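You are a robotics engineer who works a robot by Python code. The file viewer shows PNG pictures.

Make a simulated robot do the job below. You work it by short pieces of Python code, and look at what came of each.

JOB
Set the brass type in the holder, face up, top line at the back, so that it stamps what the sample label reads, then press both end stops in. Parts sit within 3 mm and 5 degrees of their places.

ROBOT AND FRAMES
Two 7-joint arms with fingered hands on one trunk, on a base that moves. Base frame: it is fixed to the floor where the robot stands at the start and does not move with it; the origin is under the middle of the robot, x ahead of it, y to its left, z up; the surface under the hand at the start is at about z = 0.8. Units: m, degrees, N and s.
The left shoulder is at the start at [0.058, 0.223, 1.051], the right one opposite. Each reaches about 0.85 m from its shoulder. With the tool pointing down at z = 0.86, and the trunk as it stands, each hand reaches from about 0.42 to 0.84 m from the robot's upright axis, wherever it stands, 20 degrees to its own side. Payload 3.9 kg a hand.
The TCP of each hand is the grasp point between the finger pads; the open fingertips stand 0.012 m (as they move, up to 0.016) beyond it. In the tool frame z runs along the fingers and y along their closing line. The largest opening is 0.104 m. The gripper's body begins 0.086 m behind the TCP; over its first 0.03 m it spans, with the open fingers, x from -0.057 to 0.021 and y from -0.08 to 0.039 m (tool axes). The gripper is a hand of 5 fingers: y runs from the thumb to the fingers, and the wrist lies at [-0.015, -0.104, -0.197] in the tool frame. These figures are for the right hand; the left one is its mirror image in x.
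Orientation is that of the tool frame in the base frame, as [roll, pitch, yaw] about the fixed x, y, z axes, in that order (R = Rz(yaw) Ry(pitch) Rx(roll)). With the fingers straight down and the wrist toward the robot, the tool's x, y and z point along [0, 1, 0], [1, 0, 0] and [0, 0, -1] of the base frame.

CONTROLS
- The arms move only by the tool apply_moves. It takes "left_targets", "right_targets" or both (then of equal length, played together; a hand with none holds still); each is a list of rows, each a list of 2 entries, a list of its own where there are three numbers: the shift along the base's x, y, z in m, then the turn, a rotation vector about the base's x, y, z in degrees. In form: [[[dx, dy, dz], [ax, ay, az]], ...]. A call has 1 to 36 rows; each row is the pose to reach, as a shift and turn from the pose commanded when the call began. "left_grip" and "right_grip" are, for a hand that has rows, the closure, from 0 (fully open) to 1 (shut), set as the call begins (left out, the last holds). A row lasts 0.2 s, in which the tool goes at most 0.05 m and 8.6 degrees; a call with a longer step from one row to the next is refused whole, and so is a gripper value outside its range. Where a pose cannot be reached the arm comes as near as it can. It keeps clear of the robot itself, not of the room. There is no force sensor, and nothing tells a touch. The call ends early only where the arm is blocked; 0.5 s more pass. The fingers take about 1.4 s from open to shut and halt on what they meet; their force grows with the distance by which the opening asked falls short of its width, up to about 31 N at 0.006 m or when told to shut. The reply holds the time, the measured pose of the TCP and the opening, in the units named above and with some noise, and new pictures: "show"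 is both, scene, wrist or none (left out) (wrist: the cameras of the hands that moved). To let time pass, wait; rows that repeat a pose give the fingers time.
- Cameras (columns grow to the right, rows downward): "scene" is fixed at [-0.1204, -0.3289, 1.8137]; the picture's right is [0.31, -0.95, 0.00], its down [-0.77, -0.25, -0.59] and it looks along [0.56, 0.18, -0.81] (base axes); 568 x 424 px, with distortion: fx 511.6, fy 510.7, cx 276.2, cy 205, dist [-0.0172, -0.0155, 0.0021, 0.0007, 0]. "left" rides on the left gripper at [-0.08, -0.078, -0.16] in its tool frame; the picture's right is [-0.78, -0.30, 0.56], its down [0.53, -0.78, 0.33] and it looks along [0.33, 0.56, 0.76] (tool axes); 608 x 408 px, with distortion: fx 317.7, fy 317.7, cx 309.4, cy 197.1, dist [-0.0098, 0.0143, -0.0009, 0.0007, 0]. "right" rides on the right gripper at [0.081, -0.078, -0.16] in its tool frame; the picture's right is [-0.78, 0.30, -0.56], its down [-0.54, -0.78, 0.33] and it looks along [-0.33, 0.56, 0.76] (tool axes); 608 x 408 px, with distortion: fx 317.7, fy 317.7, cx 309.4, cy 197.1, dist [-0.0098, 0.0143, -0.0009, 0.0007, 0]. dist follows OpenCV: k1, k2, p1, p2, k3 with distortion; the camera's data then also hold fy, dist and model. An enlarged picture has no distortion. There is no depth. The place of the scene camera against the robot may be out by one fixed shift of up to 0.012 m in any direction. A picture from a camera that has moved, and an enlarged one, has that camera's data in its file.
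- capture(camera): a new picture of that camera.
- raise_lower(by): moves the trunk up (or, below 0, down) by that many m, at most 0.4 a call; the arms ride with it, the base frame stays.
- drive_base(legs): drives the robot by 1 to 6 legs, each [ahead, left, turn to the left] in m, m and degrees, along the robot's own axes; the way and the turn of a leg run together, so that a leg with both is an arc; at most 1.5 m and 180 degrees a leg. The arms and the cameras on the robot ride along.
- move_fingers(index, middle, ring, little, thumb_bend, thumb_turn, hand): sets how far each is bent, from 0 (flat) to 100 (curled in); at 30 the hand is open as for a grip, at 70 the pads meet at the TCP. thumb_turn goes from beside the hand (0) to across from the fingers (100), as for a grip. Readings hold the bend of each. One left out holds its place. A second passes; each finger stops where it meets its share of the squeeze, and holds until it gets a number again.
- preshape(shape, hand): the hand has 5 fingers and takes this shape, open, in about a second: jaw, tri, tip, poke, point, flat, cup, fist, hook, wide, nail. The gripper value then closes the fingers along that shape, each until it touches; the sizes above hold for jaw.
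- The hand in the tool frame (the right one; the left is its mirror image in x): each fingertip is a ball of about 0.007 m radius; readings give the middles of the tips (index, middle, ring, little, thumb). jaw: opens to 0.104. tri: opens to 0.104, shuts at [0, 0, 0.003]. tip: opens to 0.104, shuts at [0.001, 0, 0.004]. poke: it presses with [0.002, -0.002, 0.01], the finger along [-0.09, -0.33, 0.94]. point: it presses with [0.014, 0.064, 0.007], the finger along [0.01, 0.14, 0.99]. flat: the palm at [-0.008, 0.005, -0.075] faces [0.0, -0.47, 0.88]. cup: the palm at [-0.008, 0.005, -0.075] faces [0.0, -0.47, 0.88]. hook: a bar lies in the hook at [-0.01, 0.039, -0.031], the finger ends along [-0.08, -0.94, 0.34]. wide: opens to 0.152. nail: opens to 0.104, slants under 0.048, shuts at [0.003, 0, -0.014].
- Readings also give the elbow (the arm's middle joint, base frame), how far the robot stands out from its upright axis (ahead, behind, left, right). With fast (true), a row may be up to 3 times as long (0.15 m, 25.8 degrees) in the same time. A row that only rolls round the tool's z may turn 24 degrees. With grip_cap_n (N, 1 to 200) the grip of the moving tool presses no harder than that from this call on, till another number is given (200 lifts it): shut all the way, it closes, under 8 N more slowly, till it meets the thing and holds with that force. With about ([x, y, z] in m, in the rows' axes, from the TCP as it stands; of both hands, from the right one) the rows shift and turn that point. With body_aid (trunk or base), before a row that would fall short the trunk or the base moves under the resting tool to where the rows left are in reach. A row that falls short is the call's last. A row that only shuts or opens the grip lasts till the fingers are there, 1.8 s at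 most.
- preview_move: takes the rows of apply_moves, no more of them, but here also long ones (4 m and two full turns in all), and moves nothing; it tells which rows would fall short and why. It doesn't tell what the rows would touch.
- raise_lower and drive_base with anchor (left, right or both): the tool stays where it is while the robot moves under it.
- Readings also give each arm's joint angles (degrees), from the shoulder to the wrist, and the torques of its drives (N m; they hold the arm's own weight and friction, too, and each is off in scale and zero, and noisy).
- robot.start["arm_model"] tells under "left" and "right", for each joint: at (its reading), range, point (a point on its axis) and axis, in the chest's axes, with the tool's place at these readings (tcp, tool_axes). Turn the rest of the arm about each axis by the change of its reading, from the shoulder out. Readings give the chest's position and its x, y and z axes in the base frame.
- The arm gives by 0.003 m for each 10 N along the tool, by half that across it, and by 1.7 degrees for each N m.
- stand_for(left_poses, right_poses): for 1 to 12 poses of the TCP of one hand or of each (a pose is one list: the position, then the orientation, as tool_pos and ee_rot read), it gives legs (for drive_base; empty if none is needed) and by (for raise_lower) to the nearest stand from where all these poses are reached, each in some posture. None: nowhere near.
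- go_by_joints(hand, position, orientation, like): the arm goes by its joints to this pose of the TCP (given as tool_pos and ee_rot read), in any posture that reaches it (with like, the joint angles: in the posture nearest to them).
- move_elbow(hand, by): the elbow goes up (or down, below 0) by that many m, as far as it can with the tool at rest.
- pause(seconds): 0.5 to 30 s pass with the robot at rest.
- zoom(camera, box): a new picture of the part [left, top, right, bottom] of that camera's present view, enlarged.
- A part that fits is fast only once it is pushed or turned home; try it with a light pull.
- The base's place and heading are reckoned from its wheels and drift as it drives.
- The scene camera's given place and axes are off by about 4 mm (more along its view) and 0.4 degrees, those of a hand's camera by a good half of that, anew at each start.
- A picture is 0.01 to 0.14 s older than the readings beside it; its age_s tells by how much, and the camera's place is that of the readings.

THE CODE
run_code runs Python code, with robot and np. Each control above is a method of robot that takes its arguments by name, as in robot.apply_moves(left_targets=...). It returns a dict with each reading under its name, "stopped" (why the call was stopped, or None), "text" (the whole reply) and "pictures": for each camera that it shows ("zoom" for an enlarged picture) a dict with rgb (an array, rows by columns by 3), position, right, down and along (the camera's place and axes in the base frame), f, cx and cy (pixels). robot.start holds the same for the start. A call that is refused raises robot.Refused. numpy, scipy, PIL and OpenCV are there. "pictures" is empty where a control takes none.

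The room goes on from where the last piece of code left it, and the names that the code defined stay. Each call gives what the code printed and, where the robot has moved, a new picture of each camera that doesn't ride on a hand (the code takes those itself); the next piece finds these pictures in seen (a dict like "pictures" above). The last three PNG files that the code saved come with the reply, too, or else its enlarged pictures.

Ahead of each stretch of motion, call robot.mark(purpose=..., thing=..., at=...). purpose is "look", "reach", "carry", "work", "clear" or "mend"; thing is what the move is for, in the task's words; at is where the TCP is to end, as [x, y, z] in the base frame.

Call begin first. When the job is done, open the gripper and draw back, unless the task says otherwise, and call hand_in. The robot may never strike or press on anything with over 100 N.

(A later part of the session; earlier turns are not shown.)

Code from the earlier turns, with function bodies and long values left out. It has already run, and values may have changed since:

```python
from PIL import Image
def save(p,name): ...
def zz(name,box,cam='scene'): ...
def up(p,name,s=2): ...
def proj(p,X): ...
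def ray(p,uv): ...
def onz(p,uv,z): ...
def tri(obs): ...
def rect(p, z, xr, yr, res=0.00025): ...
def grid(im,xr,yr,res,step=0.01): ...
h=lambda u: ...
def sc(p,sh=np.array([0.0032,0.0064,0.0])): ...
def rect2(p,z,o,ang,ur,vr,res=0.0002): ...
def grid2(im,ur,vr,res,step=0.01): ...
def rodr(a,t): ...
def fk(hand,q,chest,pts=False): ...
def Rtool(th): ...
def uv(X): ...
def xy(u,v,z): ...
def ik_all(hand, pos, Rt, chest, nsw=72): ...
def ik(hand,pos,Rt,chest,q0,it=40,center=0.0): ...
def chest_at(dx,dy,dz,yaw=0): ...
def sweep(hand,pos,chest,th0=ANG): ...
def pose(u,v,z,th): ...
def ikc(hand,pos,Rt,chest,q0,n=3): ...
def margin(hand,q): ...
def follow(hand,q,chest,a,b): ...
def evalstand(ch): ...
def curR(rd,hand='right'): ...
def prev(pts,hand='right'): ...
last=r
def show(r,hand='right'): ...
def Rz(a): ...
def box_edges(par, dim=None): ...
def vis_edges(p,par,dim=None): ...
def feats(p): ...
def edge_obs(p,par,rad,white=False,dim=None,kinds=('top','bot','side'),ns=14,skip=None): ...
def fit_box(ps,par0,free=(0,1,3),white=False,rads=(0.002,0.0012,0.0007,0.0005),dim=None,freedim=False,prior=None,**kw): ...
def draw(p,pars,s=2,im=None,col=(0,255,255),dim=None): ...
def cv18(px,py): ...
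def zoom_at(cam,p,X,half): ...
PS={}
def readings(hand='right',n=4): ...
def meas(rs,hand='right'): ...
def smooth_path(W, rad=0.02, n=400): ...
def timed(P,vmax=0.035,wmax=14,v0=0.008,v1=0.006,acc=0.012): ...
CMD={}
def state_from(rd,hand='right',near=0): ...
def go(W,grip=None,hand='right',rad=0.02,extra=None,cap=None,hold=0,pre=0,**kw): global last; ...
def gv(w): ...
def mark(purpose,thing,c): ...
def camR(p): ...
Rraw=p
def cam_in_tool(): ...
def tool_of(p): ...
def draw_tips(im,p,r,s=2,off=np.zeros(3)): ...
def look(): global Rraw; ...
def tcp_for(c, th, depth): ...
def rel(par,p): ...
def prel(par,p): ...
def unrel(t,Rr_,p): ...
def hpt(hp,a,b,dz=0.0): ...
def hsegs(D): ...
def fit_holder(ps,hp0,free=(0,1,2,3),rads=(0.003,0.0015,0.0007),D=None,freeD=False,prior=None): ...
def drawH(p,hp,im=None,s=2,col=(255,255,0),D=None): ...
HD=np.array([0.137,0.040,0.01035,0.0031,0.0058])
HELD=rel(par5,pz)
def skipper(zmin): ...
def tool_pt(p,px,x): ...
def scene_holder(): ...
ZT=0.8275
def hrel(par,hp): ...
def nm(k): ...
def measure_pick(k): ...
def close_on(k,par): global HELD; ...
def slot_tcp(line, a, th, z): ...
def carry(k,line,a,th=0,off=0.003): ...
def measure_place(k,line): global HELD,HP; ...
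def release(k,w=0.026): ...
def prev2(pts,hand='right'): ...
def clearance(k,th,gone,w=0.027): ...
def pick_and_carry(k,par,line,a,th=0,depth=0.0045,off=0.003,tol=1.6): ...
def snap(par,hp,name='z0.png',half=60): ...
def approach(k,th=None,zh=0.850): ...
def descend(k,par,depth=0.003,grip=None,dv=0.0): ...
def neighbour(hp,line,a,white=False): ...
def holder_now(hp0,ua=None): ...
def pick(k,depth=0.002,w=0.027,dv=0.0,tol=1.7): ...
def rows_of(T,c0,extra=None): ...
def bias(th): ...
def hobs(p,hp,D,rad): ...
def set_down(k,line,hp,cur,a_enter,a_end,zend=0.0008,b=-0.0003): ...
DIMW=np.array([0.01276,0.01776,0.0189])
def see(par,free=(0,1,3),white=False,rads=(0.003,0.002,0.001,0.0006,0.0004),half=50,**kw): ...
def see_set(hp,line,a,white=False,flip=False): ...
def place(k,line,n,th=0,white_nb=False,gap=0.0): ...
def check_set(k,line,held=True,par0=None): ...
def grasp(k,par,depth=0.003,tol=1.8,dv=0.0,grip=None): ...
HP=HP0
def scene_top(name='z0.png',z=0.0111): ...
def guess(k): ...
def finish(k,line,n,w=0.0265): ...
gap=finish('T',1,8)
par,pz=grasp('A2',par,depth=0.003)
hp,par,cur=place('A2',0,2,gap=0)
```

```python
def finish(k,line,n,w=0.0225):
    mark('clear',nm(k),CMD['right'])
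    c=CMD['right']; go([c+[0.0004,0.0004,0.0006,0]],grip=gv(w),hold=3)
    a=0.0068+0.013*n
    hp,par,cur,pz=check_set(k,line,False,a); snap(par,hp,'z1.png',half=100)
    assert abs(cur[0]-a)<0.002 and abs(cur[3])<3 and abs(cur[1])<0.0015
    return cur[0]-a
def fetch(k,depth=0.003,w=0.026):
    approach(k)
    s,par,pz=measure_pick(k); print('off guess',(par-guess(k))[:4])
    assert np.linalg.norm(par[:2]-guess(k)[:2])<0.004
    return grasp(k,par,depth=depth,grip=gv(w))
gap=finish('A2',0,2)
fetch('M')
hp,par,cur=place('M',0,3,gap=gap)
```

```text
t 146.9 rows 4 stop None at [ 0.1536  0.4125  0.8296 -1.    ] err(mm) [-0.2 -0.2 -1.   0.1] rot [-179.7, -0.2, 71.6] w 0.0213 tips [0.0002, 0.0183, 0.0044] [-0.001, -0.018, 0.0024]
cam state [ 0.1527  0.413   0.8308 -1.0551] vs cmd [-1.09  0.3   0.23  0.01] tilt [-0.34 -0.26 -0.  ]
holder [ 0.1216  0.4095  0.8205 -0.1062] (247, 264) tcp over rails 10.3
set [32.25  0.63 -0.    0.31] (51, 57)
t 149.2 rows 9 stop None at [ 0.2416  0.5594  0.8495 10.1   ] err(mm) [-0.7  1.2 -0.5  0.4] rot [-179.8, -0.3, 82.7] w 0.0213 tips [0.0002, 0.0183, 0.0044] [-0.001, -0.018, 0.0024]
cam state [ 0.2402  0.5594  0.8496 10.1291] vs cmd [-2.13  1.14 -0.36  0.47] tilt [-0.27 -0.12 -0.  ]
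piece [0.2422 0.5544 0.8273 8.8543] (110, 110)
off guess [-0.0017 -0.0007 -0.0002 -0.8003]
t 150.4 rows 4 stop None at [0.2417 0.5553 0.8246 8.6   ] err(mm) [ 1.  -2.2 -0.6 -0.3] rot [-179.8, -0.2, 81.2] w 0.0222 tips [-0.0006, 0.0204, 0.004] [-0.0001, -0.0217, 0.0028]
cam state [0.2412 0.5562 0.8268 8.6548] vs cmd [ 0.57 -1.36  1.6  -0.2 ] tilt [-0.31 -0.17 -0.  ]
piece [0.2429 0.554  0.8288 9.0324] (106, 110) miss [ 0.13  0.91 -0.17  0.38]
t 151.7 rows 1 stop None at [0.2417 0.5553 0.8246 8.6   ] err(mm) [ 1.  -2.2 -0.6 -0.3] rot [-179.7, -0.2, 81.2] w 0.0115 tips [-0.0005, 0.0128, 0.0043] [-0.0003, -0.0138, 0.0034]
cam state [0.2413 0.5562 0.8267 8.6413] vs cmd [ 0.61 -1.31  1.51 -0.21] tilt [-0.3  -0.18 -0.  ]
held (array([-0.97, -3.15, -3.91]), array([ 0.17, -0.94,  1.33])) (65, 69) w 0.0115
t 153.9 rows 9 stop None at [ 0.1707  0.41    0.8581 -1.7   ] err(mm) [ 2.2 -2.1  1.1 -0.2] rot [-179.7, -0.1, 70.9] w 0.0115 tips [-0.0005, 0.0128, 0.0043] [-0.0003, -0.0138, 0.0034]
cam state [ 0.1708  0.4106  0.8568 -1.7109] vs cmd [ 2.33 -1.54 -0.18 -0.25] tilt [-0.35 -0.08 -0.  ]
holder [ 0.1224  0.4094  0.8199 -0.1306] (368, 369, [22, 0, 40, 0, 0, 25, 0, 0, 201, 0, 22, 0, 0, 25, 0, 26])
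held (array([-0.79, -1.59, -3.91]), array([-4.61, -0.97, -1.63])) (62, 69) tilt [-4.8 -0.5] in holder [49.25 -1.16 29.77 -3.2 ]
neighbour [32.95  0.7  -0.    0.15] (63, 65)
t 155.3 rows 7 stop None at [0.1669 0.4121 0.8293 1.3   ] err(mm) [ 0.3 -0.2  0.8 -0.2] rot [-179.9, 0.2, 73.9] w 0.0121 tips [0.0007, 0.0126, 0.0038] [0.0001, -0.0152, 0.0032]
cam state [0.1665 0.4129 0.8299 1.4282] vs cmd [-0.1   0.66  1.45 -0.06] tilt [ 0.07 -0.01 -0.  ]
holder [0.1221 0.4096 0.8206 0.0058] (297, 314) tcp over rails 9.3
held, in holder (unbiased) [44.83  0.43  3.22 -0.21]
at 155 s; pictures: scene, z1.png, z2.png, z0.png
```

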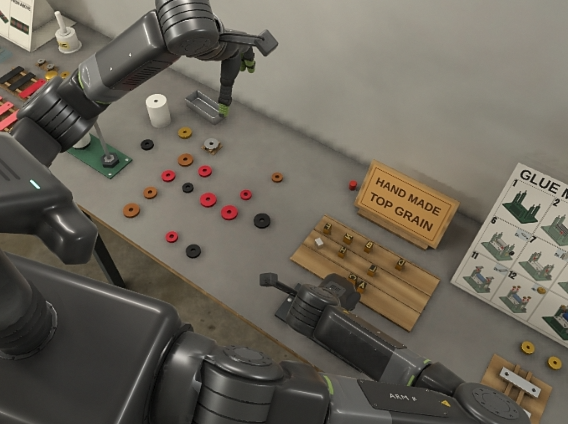

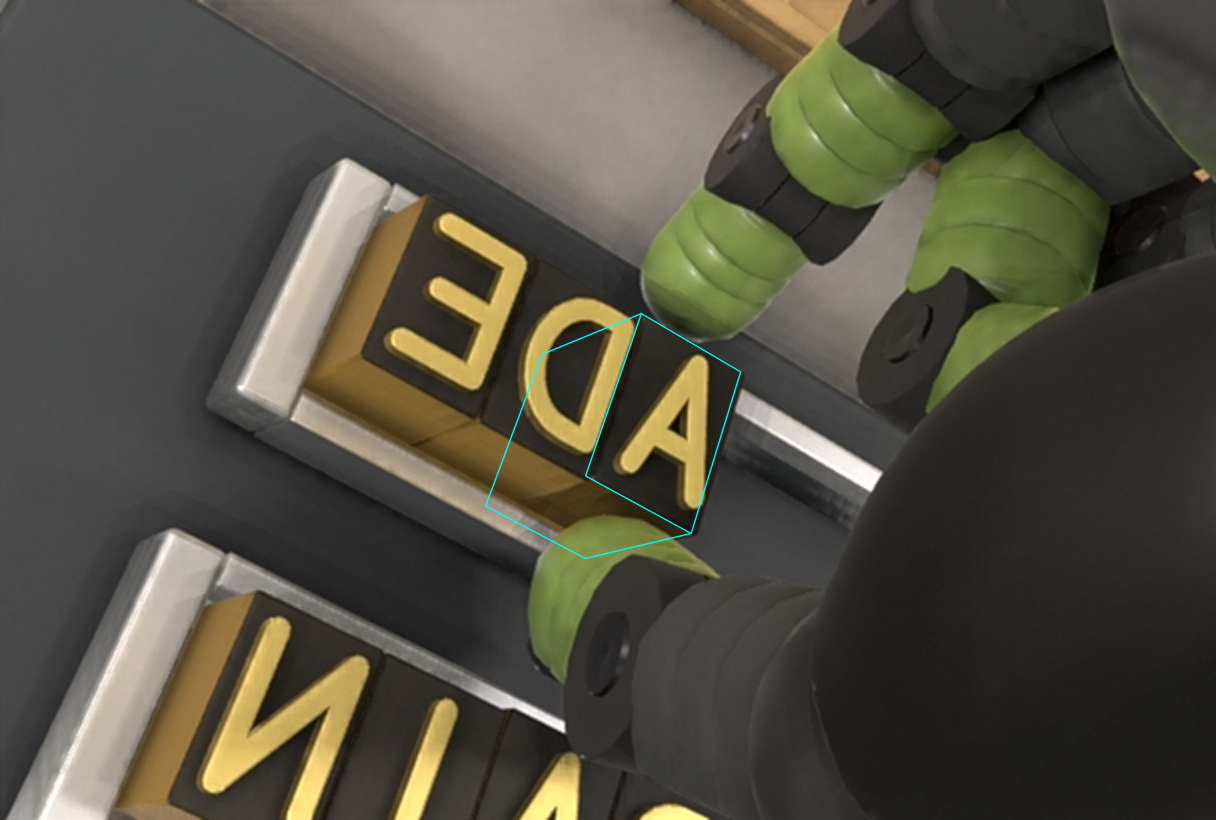

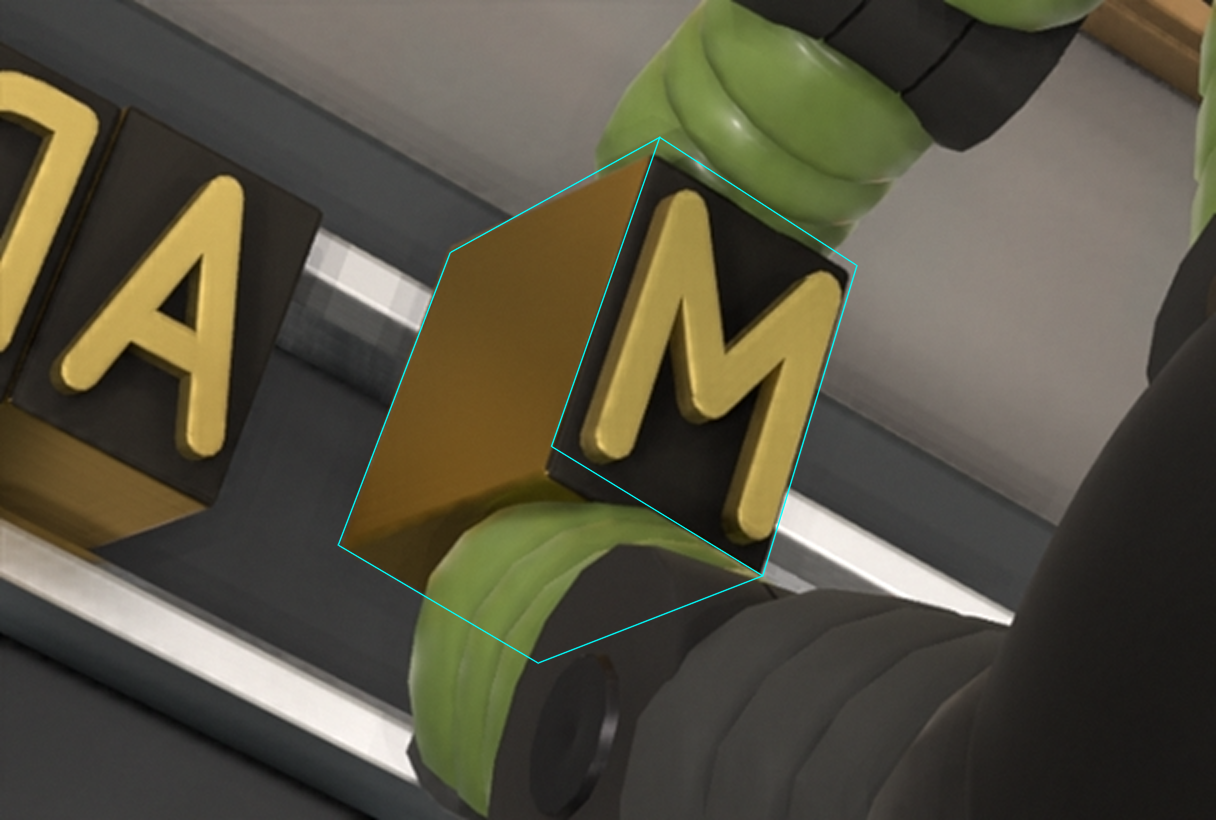

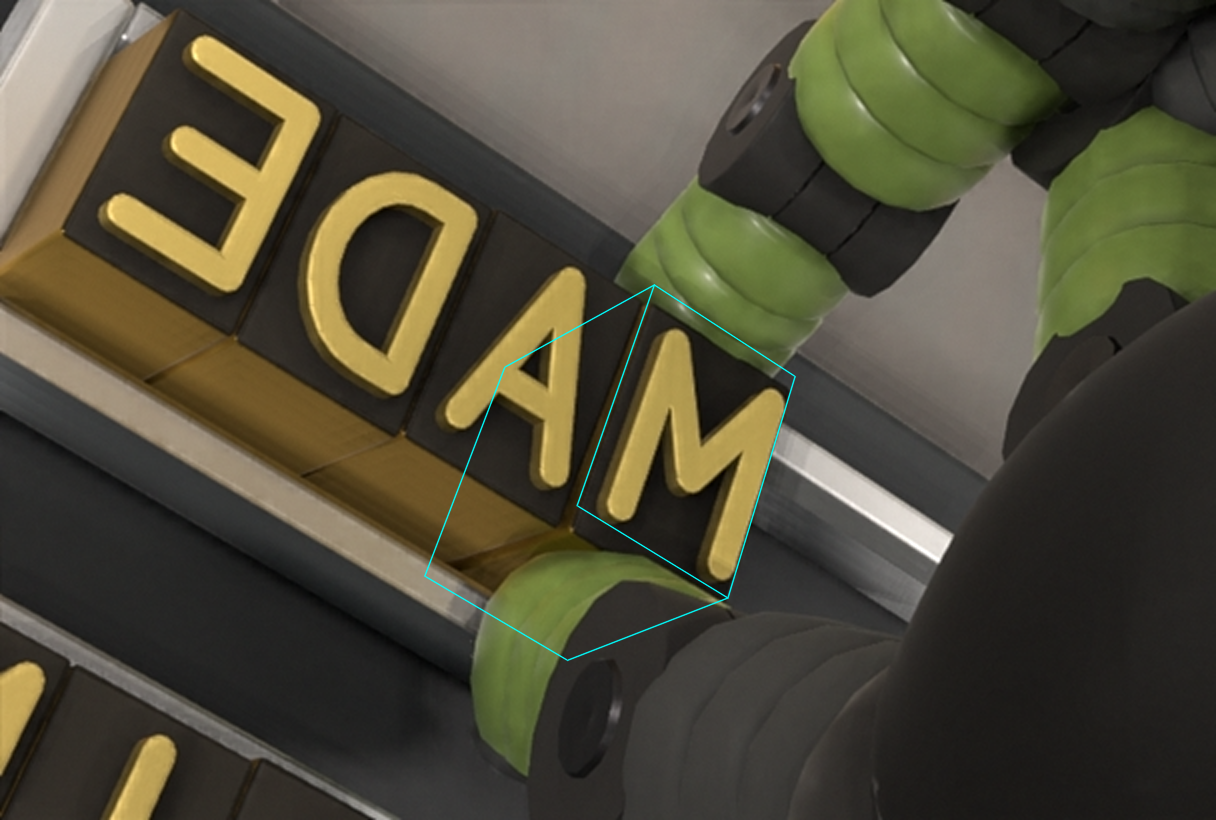

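```python
def measure_place(k,line):
    global HELD
    s,R,tilt=look(); CMD['right']=s.copy()
    hp,info,zs=holder_now(HP); print('holder',hp,info[:2])
    p0=unrel(*HELD,Rraw)
    par,info,pz=see(p0,free=(0,1,2,3,4,5),white=k[0]=='S',rads=(0.0009,0.0006,0.0004),prior=[0.5,0.5,2,0.5,0.7,0.5])
    print('change',((par-p0)*[1e3,1e3,1e3,1,1,1]).round(2))
    if np.abs(par-p0)[:2].max()>0.001 or np.abs(par-p0)[3:].max()>2.5:
        Image.fromarray(draw(pz,[par])).save('z2.png'); raise Exception('held fit changed')
    HELD=rel(par,pz); cur=hrel(par,hp); cur[1]+=line*HD[1]
    print('held',prel(par,pz),info,'tilt',par[4:].round(1),'in holder',(cur*[1e3,1e3,1e3,1]).round(2))
    return hp,par,cur,pz
gap=finish('M',0,3)
approach('S1'); show(last)
s,R,tilt=look(); CMD['right']=s.copy()
par,info,pz=see(guess('S1'),free=(0,1,2,3),white=True,prior=[0,0,1.0,0,0,0]); print(par,info,(par-guess('S1'))[:4])
for k in ['F','N2','H']:
    c=guess(k); c[:3]+=guess('S1')[:3]-PS['S1'][:3]-(guess(k)[:3]-PS[k][:3])+[0,-0.0007,0.0014]
    if 0<proj(Rraw,xy(*c[:3]))[0]<608 and 0<proj(Rraw,xy(*c[:3]))[1]<408:
        pa,inf,_=see(c,free=(0,1,2,3),prior=[0,0,0.2,0,0,0]); print(k,pa[:4],inf)
Image.fromarray(draw(pz,[par],dim=DIMW)).save('z0.png')
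```

```text
t 157.4 rows 4 stop None at [0.1658 0.4134 0.8303 1.3   ] err(mm) [-1.3  0.7  1.2 -0.2] rot [-179.9, 0.1, 73.9] w 0.0205 tips [-0.0004, 0.0183, 0.0041] [0.0006, -0.0196, 0.0026]
cam state [0.168  0.4132 0.829  1.371 ] vs cmd [ 0.99  0.52 -0.09 -0.12] tilt [ 0.16 -0.01 -0.  ]
holder [ 0.1238  0.409   0.8196 -0.0917] (250, 285) tcp over rails 9.3
set [45.93  0.69 -0.    0.  ] (45, 49)
t 160.1 rows 11 stop None at [ 0.0635  0.5444  0.8501 61.    ] err(mm) [-1.6 -0.5  0.1 -0.2] rot [179.8, -0.2, 133.6] w 0.0205 tips [-0.0004, 0.0183, 0.0041] [0.0006, -0.0196, 0.0026]
t 160.1 stopped None uvz [0.0635 0.5444 0.8501] rot [179.8, -0.2, 133.6] w 0.0205 bend [60.0, 93.0, 95.0, 96.0, 62.0, 100.0] 
 tips [[-0.0004, 0.0183, 0.0041], [-0.0087, -0.0042, -0.0463], [-0.0248, -0.0077, -0.0545], [-0.0356, -0.0089, -0.0612], [0.0006, -0.0196, 0.0026]] 
 q [61.3, 54.0, -81.5, 93.6, 74.4, -38.9, -4.6]
cam state [ 0.0643  0.5467  0.851  60.928 ] vs cmd [-0.82  1.83  0.98 -0.32] tilt [-0.31 -0.05  0.  ]
[ 0.0676  0.545   0.8261 61.9162  0.      0.    ] (113, 113) [-0.0008  0.0008  0.      0.6726]
F [0.0622 0.5903 0.8276 4.3366] (92, 92)
N2 [ 0.1165  0.5959  0.8241 87.3233] (61, 71)
H [0.1239 0.5558 0.8276 2.5093] (121, 122)
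at 160 s; pictures: scene, z1.png, z0.png
```

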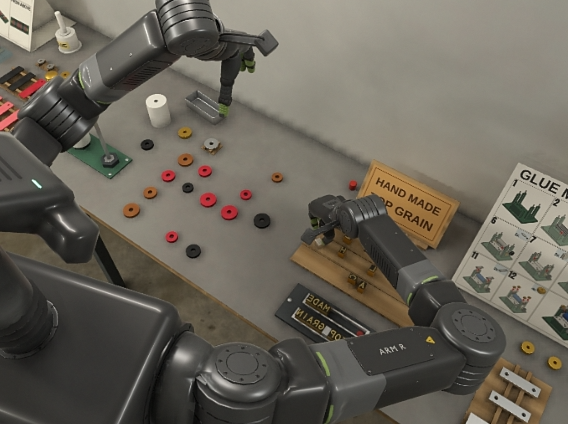

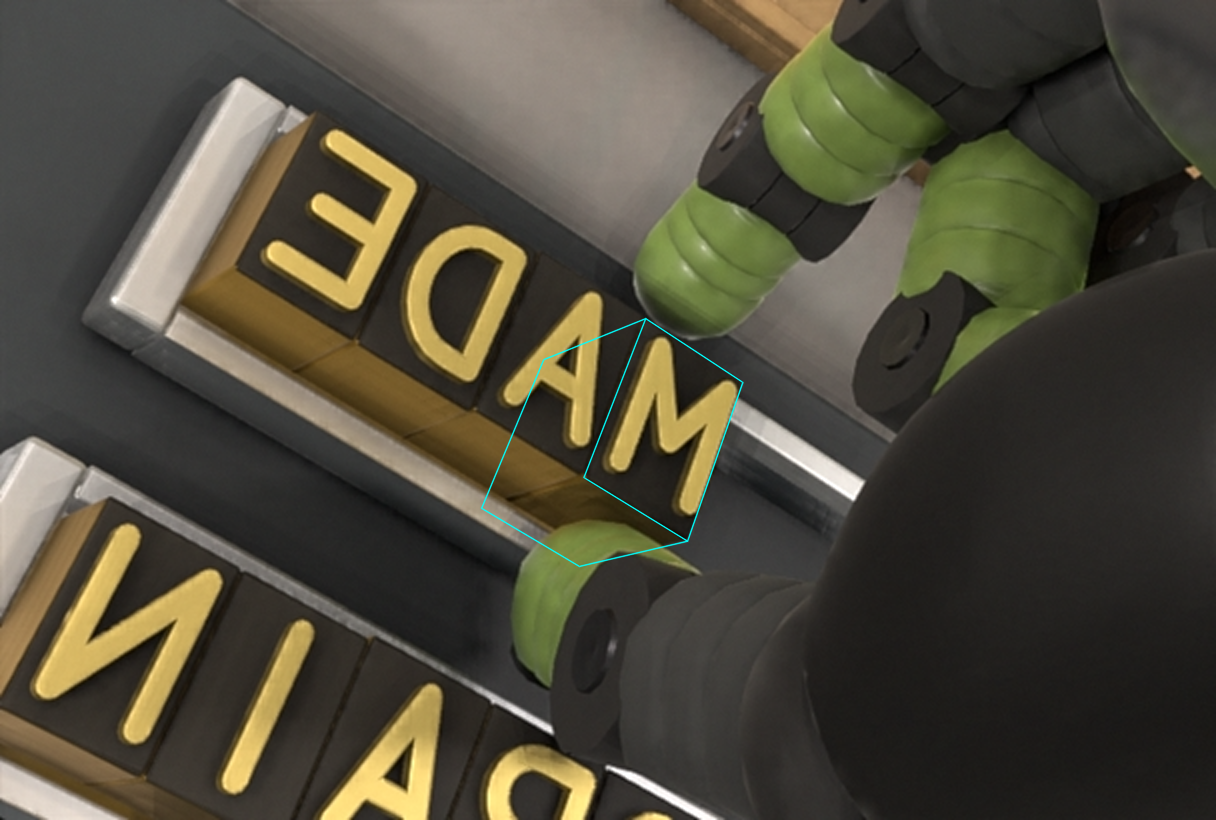

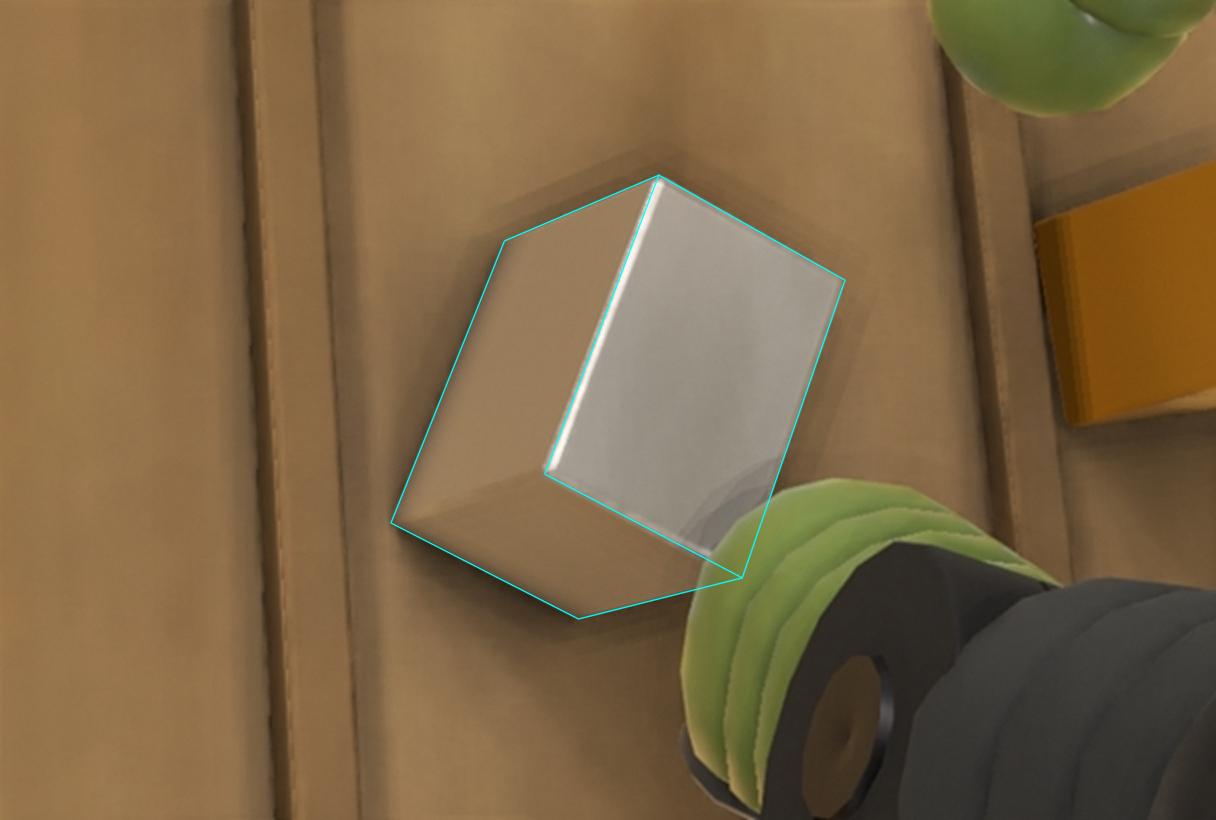

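```python
par,pz=grasp('S1',par,depth=0.0025,grip=gv(0.027)); Image.fromarray(draw(pz,[par],dim=DIMW)).save('z1.png')
hp,par,cur=place('S1',0,4,gap=gap)
```

```text
t 161.9 rows 4 stop None at [ 0.0637  0.5433  0.825  62.2   ] err(mm) [-0.5 -2.3  0.5  0.3] rot [180.0, -0.2, 134.8] w 0.0236 tips [0.0008, 0.0195, 0.0042] [-0.0003, -0.0211, 0.0026]
cam state [ 0.0636  0.5446  0.8243 62.1499] vs cmd [-0.71 -1.03 -0.23  0.23] tilt [-0.14 -0.16 -0.  ]
piece [ 0.0668  0.545   0.8259 61.868 ] (105, 111) miss [-0.18  1.09  0.02 -0.28]
t 163.2 rows 1 stop None at [ 0.0636  0.5433  0.8249 62.2   ] err(mm) [-0.6 -2.3  0.4  0.3] rot [180.0, -0.2, 134.8] w 0.0129 tips [0.0023, 0.0127, 0.0039] [0.0005, -0.0147, 0.003]
cam state [ 0.0634  0.5445  0.8243 62.1294] vs cmd [-0.83 -1.11 -0.25  0.21] tilt [-0.13 -0.17 -0.  ]
held (array([-0.56, -3.06, -3.2 ]), array([ 0.13, -0.36,  4.39])) (84, 86) w 0.0129
t 166.8 rows 12 stop None at [ 0.1822  0.4101  0.8563 -4.    ] err(mm) [-0.5 -1.9 -0.7  0.5] rot [-179.9, -0.1, 68.6] w 0.0123 tips [0.0019, 0.0127, 0.0035] [0.0005, -0.0147, 0.003]
cam state [ 0.1829  0.412   0.8555 -4.2079] vs cmd [ 0.21 -0.04 -1.5   0.31] tilt [-0.09  0.2   0.  ]
holder [ 0.1226  0.41    0.8201 -0.2208] (373, 374)
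change [ 0.36 -0.54 -0.   -2.96  0.51 -0.53]
Traceback (most recent call last):
  File "code65", line 3, in <module>
    hp,par,cur=place('S1',0,4,gap=gap)
               ~~~~~^^^^^^^^^^^^^^^^^^
  File "code54", line 25, in place
    hp,par,cur,pz=measure_place(k,line); Image.fromarray(draw(pz,[par])).save('z2.png')
                  ~~~~~~~~~~~~~^^^^^^^^
  File "code64", line 10, in measure_place
    Image.fromarray(draw(pz,[par])).save('z2.png'); raise Exception('held fit changed')
                                                    ^^^^^^^^^^^^^^^^^^^^^^^^^^^^^^^^^^^
Exception: held fit changed
at 167 s; pictures: scene, z1.png, z2.png
```

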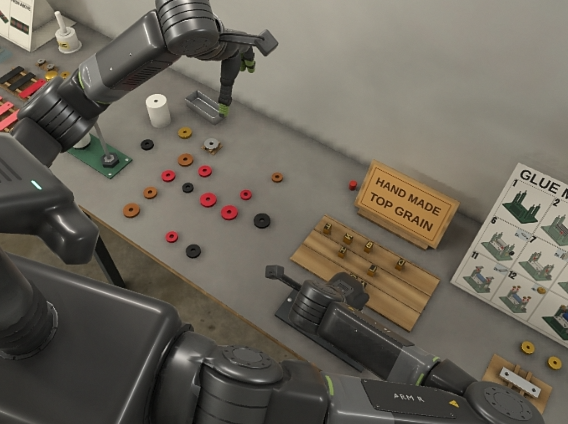

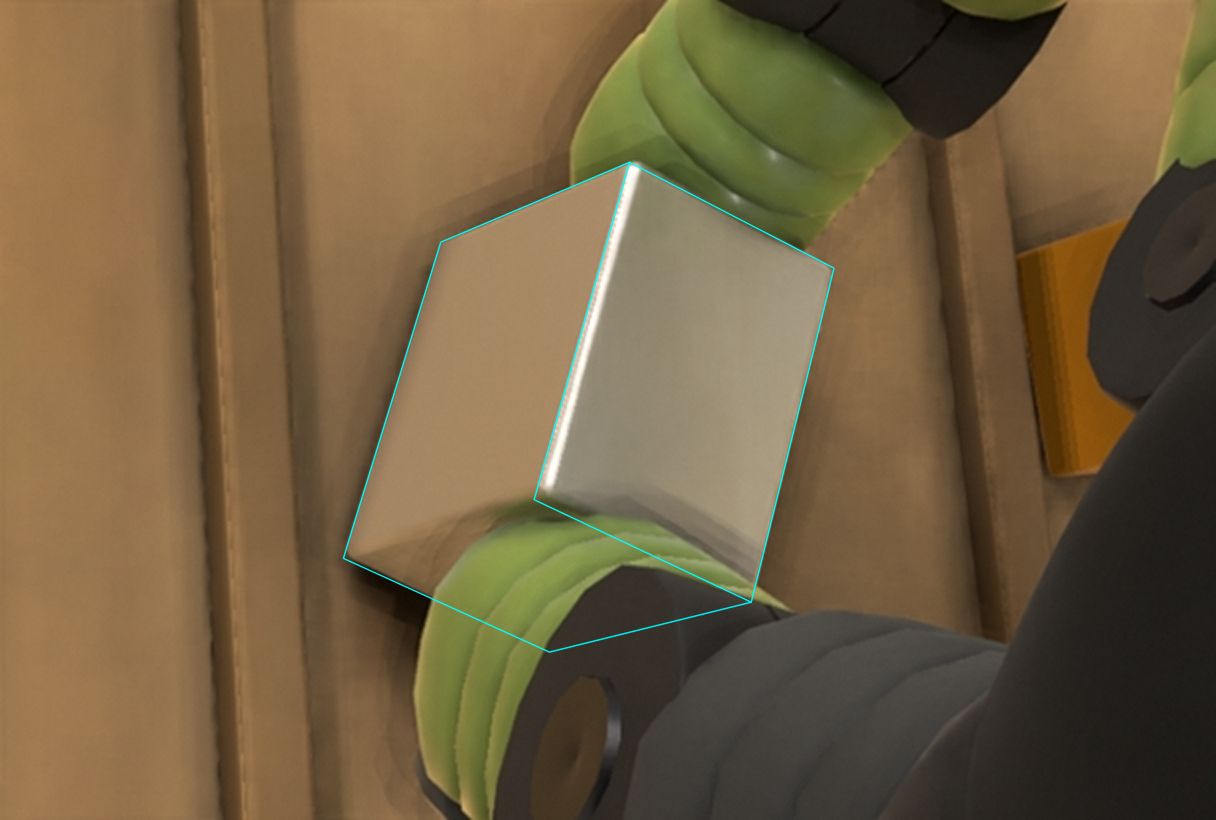

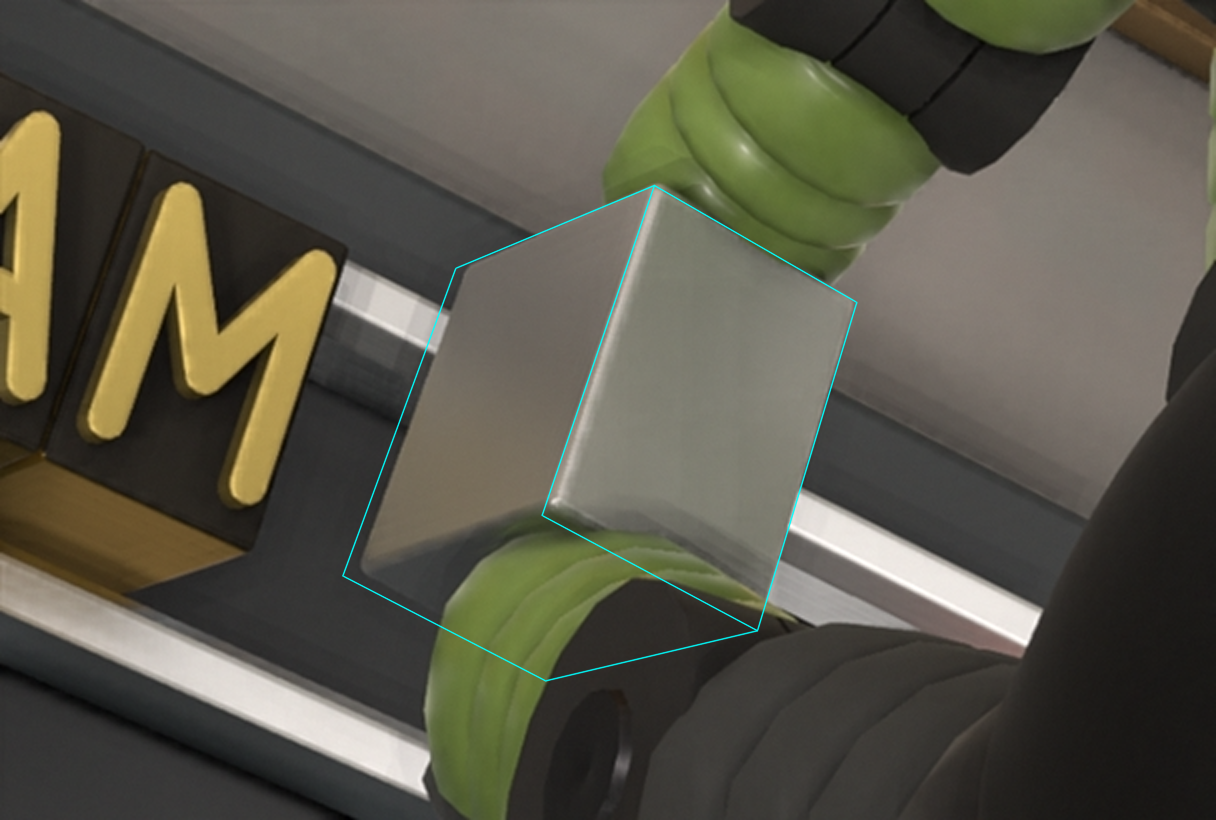

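```python
def finish_place(k,line,n,gap,th=0,white_nb=False):
    global HELD
    a=0.0068+0.013*n
    hp,info,zs=holder_now(HP)
    par,info,pz=see(unrel(*HELD,Rraw),free=(0,1,2,3,4,5),white=k[0]=='S',rads=(0.0012,0.0008,0.0006,0.0004),prior=[0.2,0.2,2,0.1,0.4,0.4])
    HELD=rel(par,pz); cur=hrel(par,hp); cur[1]+=line*HD[1]; cur[2]+=0.0014*(k[0]=='S'); print(prel(par,pz),info,cur*[1e3,1e3,1e3,1])
    pe,ce=neighbour(hp,line,a-0.013+gap,white_nb)
    assert abs(ce[0]-(a-0.013+gap))<0.0015 and abs(cur[0]-a-0.003)<0.006 and abs(cur[1])<0.005 and abs(cur[3])<5 and np.abs(par[4:]).max()<4, 'check'
    set_down(k,line,hp,cur+bias(th),max(ce[0],a-0.013+gap)+0.013+0.0018,a-0.0013,zend=0.0,b=0.0)
    hp,par,cur,pz=check_set(k,line); snap(par,hp,half=70)
finish_place('S1',0,4,gap)
```

```text
(array([-0.95, -3.62, -3.2 ]), array([ 0.94, -0.89,  1.47])) (84, 86) [61.2027 -1.2618 28.8903 -2.5177]
neighbour [45.92  0.61 -0.    0.31] (63, 64)
t 168.4 rows 7 stop None at [ 0.1805  0.4109  0.8291 -1.6   ] err(mm) [ 0.7 -2.9  0.4  0.1] rot [-179.9, -0.2, 71.0] w 0.0123 tips [0.0019, 0.0127, 0.0035] [0.0005, -0.0147, 0.003]
cam state [ 0.18    0.4119  0.8308 -1.6659] vs cmd [ 0.16 -1.88  2.11  0.02] tilt [-0.1  0.1  0. ]
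holder [ 0.1219  0.4089  0.8214 -0.0892] (236, 262) tcp over rails 9.4
held, in holder (unbiased) [58.5  -0.92  3.99 -0.11]
at 168 s; pictures: scene, z0.png
```

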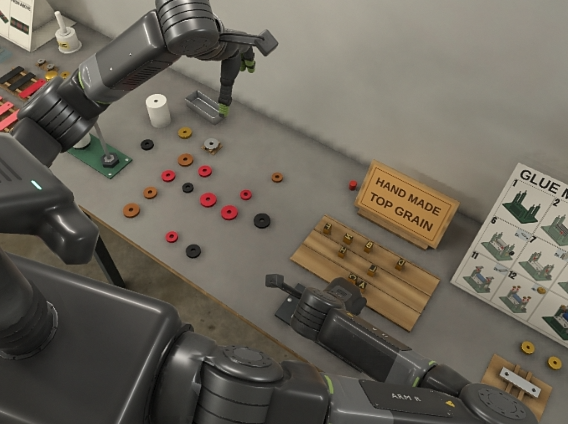

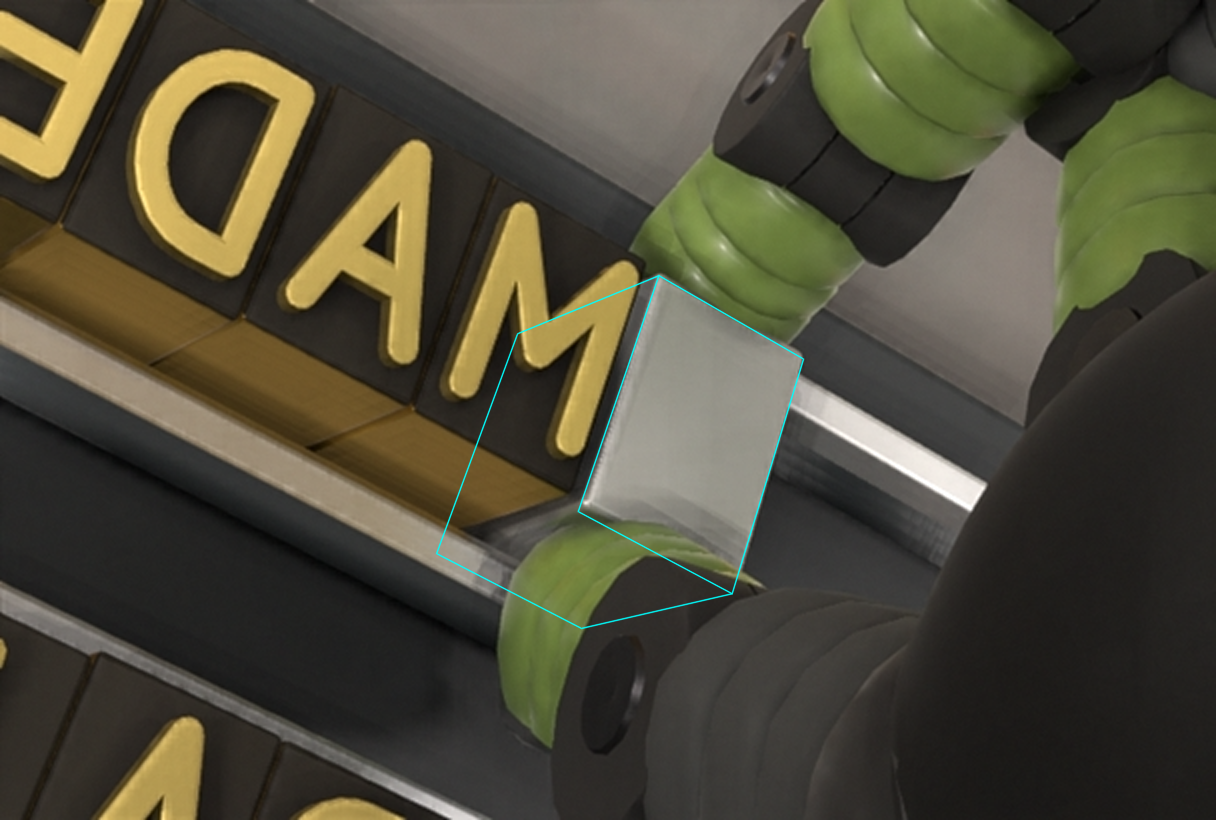

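```python
gap=finish('S1',0,4)
fetch('D1')
hp,par,cur=place('D1',0,5,gap=min(gap,0.0005),white_nb=True)
```

```text
t 170.4 rows 4 stop None at [ 0.18    0.4119  0.8303 -1.6   ] err(mm) [-0.2 -2.3  1.   0.1] rot [-179.8, -0.2, 71.0] w 0.0235 tips [0.0, 0.0183, 0.0041] [-0.0005, -0.0189, 0.0027]
cam state [ 0.1801  0.414   0.831  -1.6234] vs cmd [-0.16 -0.14  1.67  0.07] tilt [-0.19  0.11  0.  ]
holder [ 0.1221  0.4105  0.8211 -0.1636] (201, 213) tcp over rails 9.8
set [59.83  0.5  -1.4   0.39] (60, 64)
t 172.8 rows 10 stop None at [ 0.2425  0.6007  0.8506 -2.    ] err(mm) [-0.6 -2.   0.6  0.1] rot [-179.9, 0.2, 70.6] w 0.0235 tips [0.0, 0.0183, 0.0041] [-0.0005, -0.0189, 0.0027]
cam state [ 0.2434  0.6019  0.8513 -2.0688] vs cmd [ 0.33 -0.73  1.27  0.06] tilt [ 0.09 -0.12  0.  ]
piece [ 0.2441  0.598   0.8269 -2.8191] (111, 113)
off guess [ 0.0001 -0.0013 -0.0006 -0.6944]
t 174.0 rows 4 stop None at [ 0.2417  0.5997  0.8254 -2.5   ] err(mm) [-1.6 -1.6  0.6  0.3] rot [-179.8, 0.1, 70.1] w 0.0266 tips [-0.0003, 0.0202, 0.0039] [0.0, -0.0204, 0.0028]
cam state [ 0.2419  0.6014  0.825  -2.5315] vs cmd [-1.41  0.05  0.21  0.29] tilt [ 0.12 -0.19  0.  ]
piece [ 0.2438  0.5992  0.8269 -2.7093] (116, 116) miss [ 1.13  1.13 -0.16 -0.18]
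t 175.5 rows 1 stop None at [ 0.2426  0.5998  0.824  -2.6   ] err(mm) [-0.6 -1.6 -0.8  0.2] rot [-179.8, 0.0, 70.0] w 0.0151 tips [0.0, 0.0153, 0.0041] [0.0004, -0.0129, 0.002]
cam state [ 0.2422  0.6021  0.824  -2.5955] vs cmd [-1.05  0.78 -0.75  0.22] tilt [ 0.05 -0.12  0.  ]
held (array([-1.07, -0.73, -2.79]), array([-1.99, -0.38,  0.49])) (76, 77) w 0.0151
t 177.9 rows 10 stop None at [ 0.1943  0.4083  0.8575 -0.7   ] err(mm) [-1.  -1.4  0.5 -0.1] rot [-179.6, -0.3, 71.9] w 0.0151 tips [0.0, 0.0153, 0.0041] [0.0004, -0.0129, 0.002]
cam state [ 0.1948  0.4072  0.8563 -0.7107] vs cmd [-0.53 -2.46 -0.71 -0.1 ] tilt [-0.34 -0.15 -0.  ]
holder [ 0.1225  0.4077  0.8212 -0.1831] (361, 374)
change [-0.06 -0.04 -0.01 -0.27  0.1  -0.01]
held (array([-1.02, -0.77, -2.78]), array([-1.89, -0.4 ,  0.22])) (76, 76) tilt [-2.1 -0.1] in holder [73.35 -1.39 26.79 -0.3 ]
neighbour [59.93  0.62 -1.4   0.44] (61, 66)
t 179.4 rows 7 stop None at [ 0.194   0.4102  0.8304 -0.1   ] err(mm) [1.5 1.1 0.6 0.3] rot [180.0, 0.1, 72.5] w 0.015 tips [0.0001, 0.0141, 0.0048] [0.0004, -0.0129, 0.002]
cam state [ 0.1944  0.4116  0.8301 -0.2206] vs cmd [1.81 2.51 0.38 0.19] tilt [ 0.21 -0.01 -0.  ]
holder [ 0.1231  0.4093  0.8213 -0.1215] (230, 261) tcp over rails 8.8
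held, in holder (unbiased) [71.8   0.81  1.62  0.12]
at 179 s; pictures: scene, z1.png, z2.png, z0.png
```

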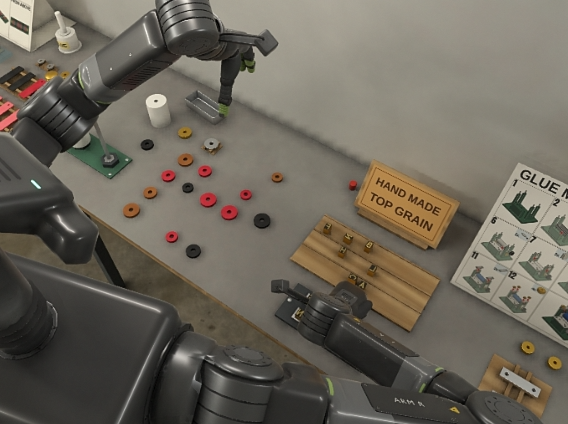

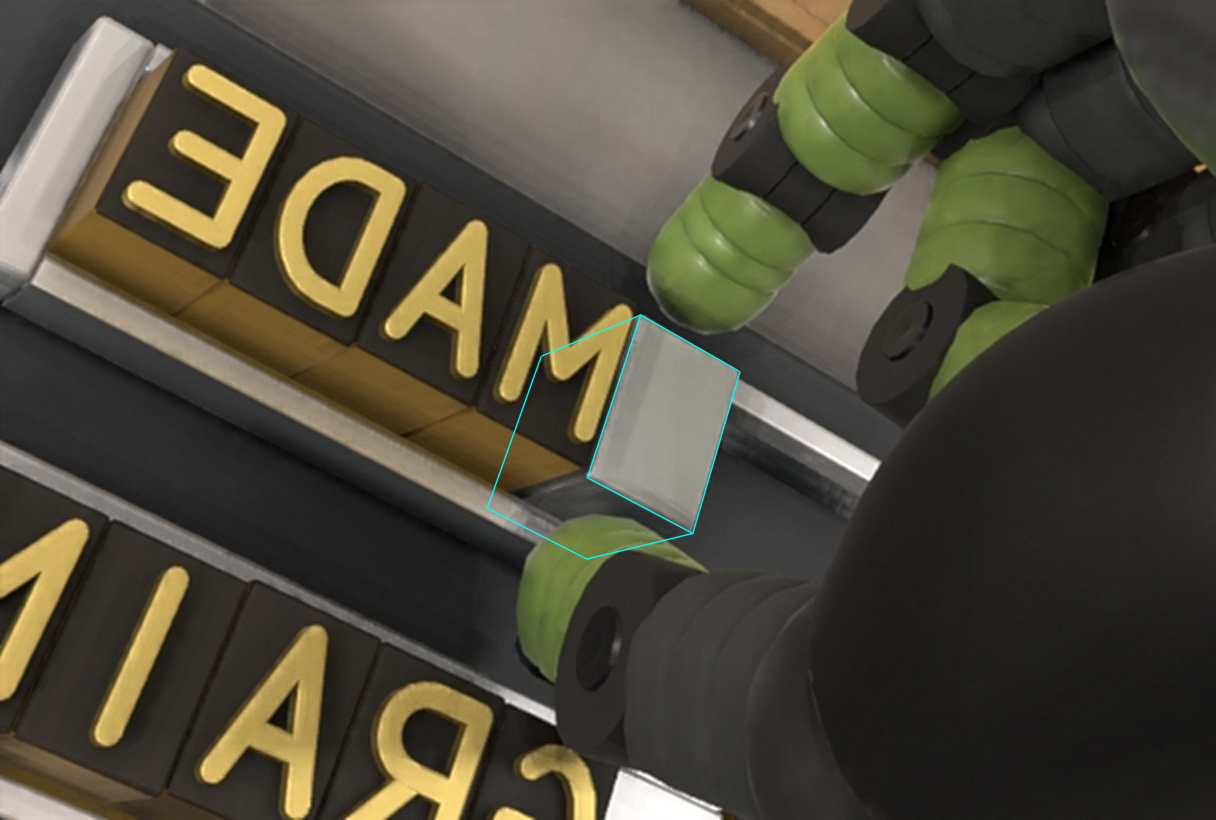

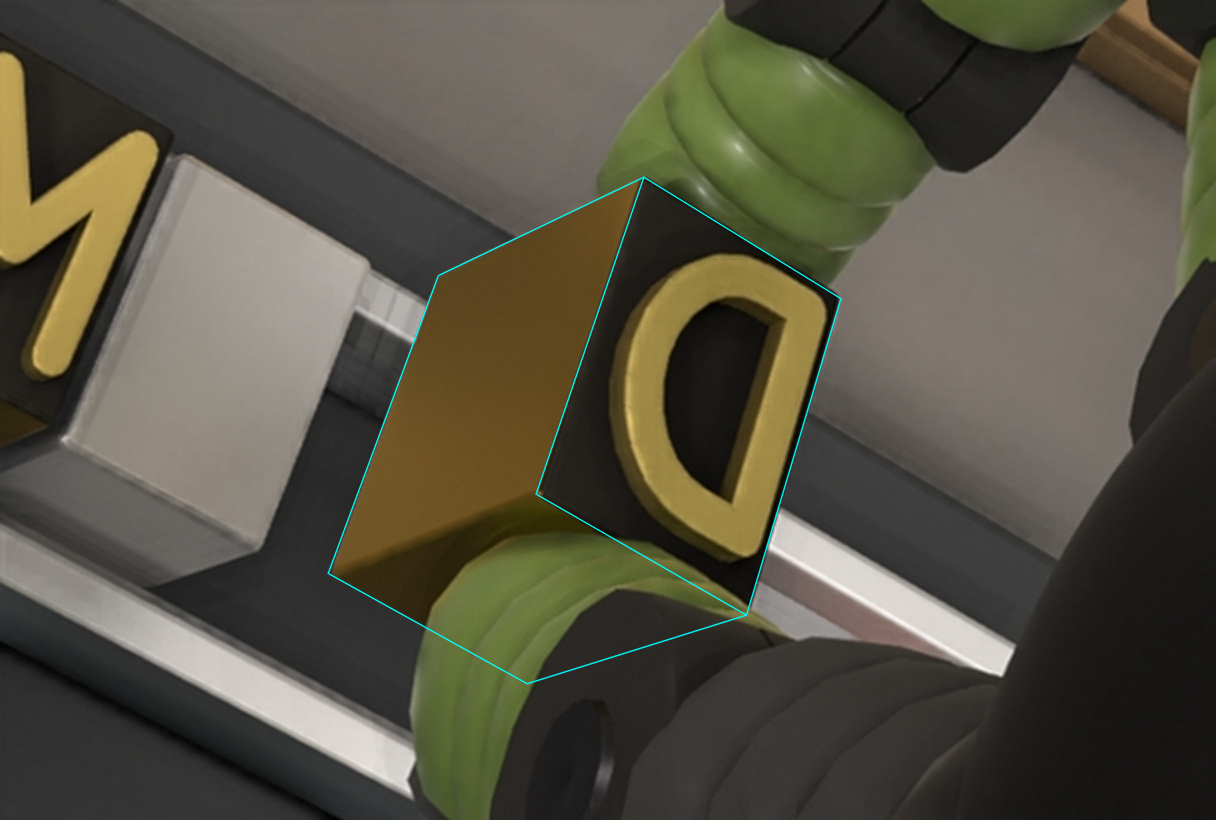

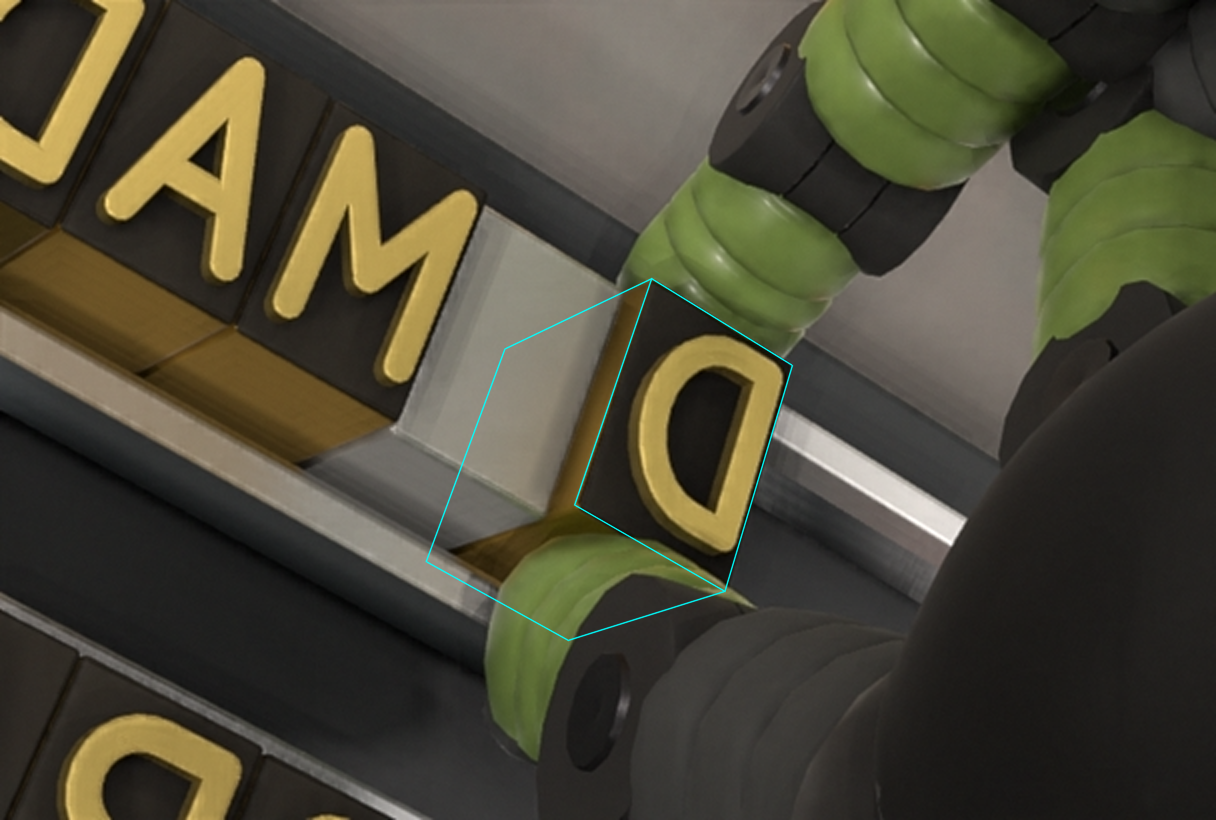

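```python
gap=finish('D1',0,5)
approach('N2'); show(last)
s,par,pz=measure_pick('N2'); print('off guess',(par-guess('N2'))[:4])
assert np.linalg.norm(par[:2]-guess('N2')[:2])<0.004
par,pz=grasp('N2',par,depth=0.003,grip=gv(0.026)); Image.fromarray(draw(pz,[par])).save('z3.png')
hp,par,cur=place('N2',0,6,gap=gap)
```

```text
t 181.3 rows 4 stop None at [ 0.1937  0.4101  0.8306 -0.1   ] err(mm) [0.8 0.6 0.2 0.3] rot [-179.9, 0.1, 72.5] w 0.0228 tips [0.0004, 0.0175, 0.0041] [-0.0002, -0.019, 0.0028]
cam state [ 0.1942  0.4115  0.8303 -0.2089] vs cmd [ 1.21  1.96 -0.09  0.2 ] tilt [ 0.16 -0.01 -0.  ]
holder [ 0.1231  0.4093  0.8213 -0.1184] (182, 210) tcp over rails 9.0
set [71.88  0.56 -0.    0.39] (55, 56)
t 184.9 rows 15 stop None at [ 0.1122  0.5952  0.8489 87.8   ] err(mm) [-0.4  1.3 -1.1 -0.1] rot [-179.9, -0.2, 160.4] w 0.0228 tips [0.0004, 0.0175, 0.0041] [-0.0002, -0.019, 0.0028]
t 184.9 stopped None uvz [0.1122 0.5952 0.8489] rot [-179.9, -0.2, 160.4] w 0.0228 bend [61.0, 93.0, 95.0, 96.0, 61.0, 100.0] 
 tips [[0.0004, 0.0175, 0.0041], [-0.0093, -0.0043, -0.0471], [-0.0252, -0.0073, -0.0563], [-0.036, -0.0077, -0.0619], [-0.0002, -0.019, 0.0028]] 
 q [63.3, 47.9, -76.3, 66.3, 110.4, -57.0, -66.7]
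cam state [ 0.1116  0.5965  0.8504 87.8026] vs cmd [-0.98  2.62  0.38 -0.07] tilt [-0.01 -0.07 -0.  ]
piece [ 0.1142  0.5948  0.8276 87.764 ] (121, 121)
off guess [-0.0017  0.      0.0001 -0.1067]
t 186.8 rows 4 stop None at [ 0.1117  0.591   0.8254 87.7   ] err(mm) [ 0.8 -2.9 -0.1 -0.1] rot [-179.8, -0.1, 160.3] w 0.0257 tips [0.0007, 0.0205, 0.0038] [-0.0007, -0.0218, 0.0027]
cam state [ 0.1111  0.5939  0.8249 87.661 ] vs cmd [ 0.24  0.03 -0.52 -0.1 ] tilt [-0.03 -0.05  0.  ]
piece [ 0.1142  0.5957  0.8273 87.6788] (102, 110) miss [-0.24  0.89  0.26  0.02]
t 188.1 rows 1 stop None at [ 0.1115  0.591   0.8253 87.7   ] err(mm) [ 0.6 -2.9 -0.2 -0.1] rot [-179.9, -0.1, 160.3] w 0.0135 tips [0.0006, 0.0132, 0.0041] [0.0002, -0.0152, 0.0032]
cam state [ 0.1109  0.5939  0.8249 87.6762] vs cmd [ 0.01  0.03 -0.6  -0.09] tilt [-0.07 -0.05  0.  ]
held (array([-1.45, -2.85, -2.47]), array([-0.81, -0.16,  2.04])) (80, 81) w 0.0135
t 192.1 rows 15 stop None at [ 0.2086  0.4098  0.8565 -1.6   ] err(mm) [ 1.  -2.  -0.5  0.6] rot [-179.6, 0.0, 71.0] w 0.0133 tips [0.0006, 0.0132, 0.0041] [0.0008, -0.0147, 0.003]
cam state [ 0.209   0.4105  0.8578 -1.7416] vs cmd [ 1.34 -1.32  0.82  0.42] tilt [-0.18 -0.33 -0.  ]
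holder [ 0.1223  0.4087  0.821  -0.1989] (340, 340)
change [-0.87 -0.1  -0.02 -3.31  0.28  0.3 ]
Traceback (most recent call last):
  File "code68", line 7, in <module>
    hp,par,cur=place('N2',0,6,gap=gap)
               ~~~~~^^^^^^^^^^^^^^^^^^
  File "code54", line 25, in place
    hp,par,cur,pz=measure_place(k,line); Image.fromarray(draw(pz,[par])).save('z2.png')
                  ~~~~~~~~~~~~~^^^^^^^^
  File "code64", line 10, in measure_place
    Image.fromarray(draw(pz,[par])).save('z2.png'); raise Exception('held fit changed')
                                                    ^^^^^^^^^^^^^^^^^^^^^^^^^^^^^^^^^^^
Exception: held fit changed
at 192 s; pictures: scene, z1.png, z3.png, z2.png
```

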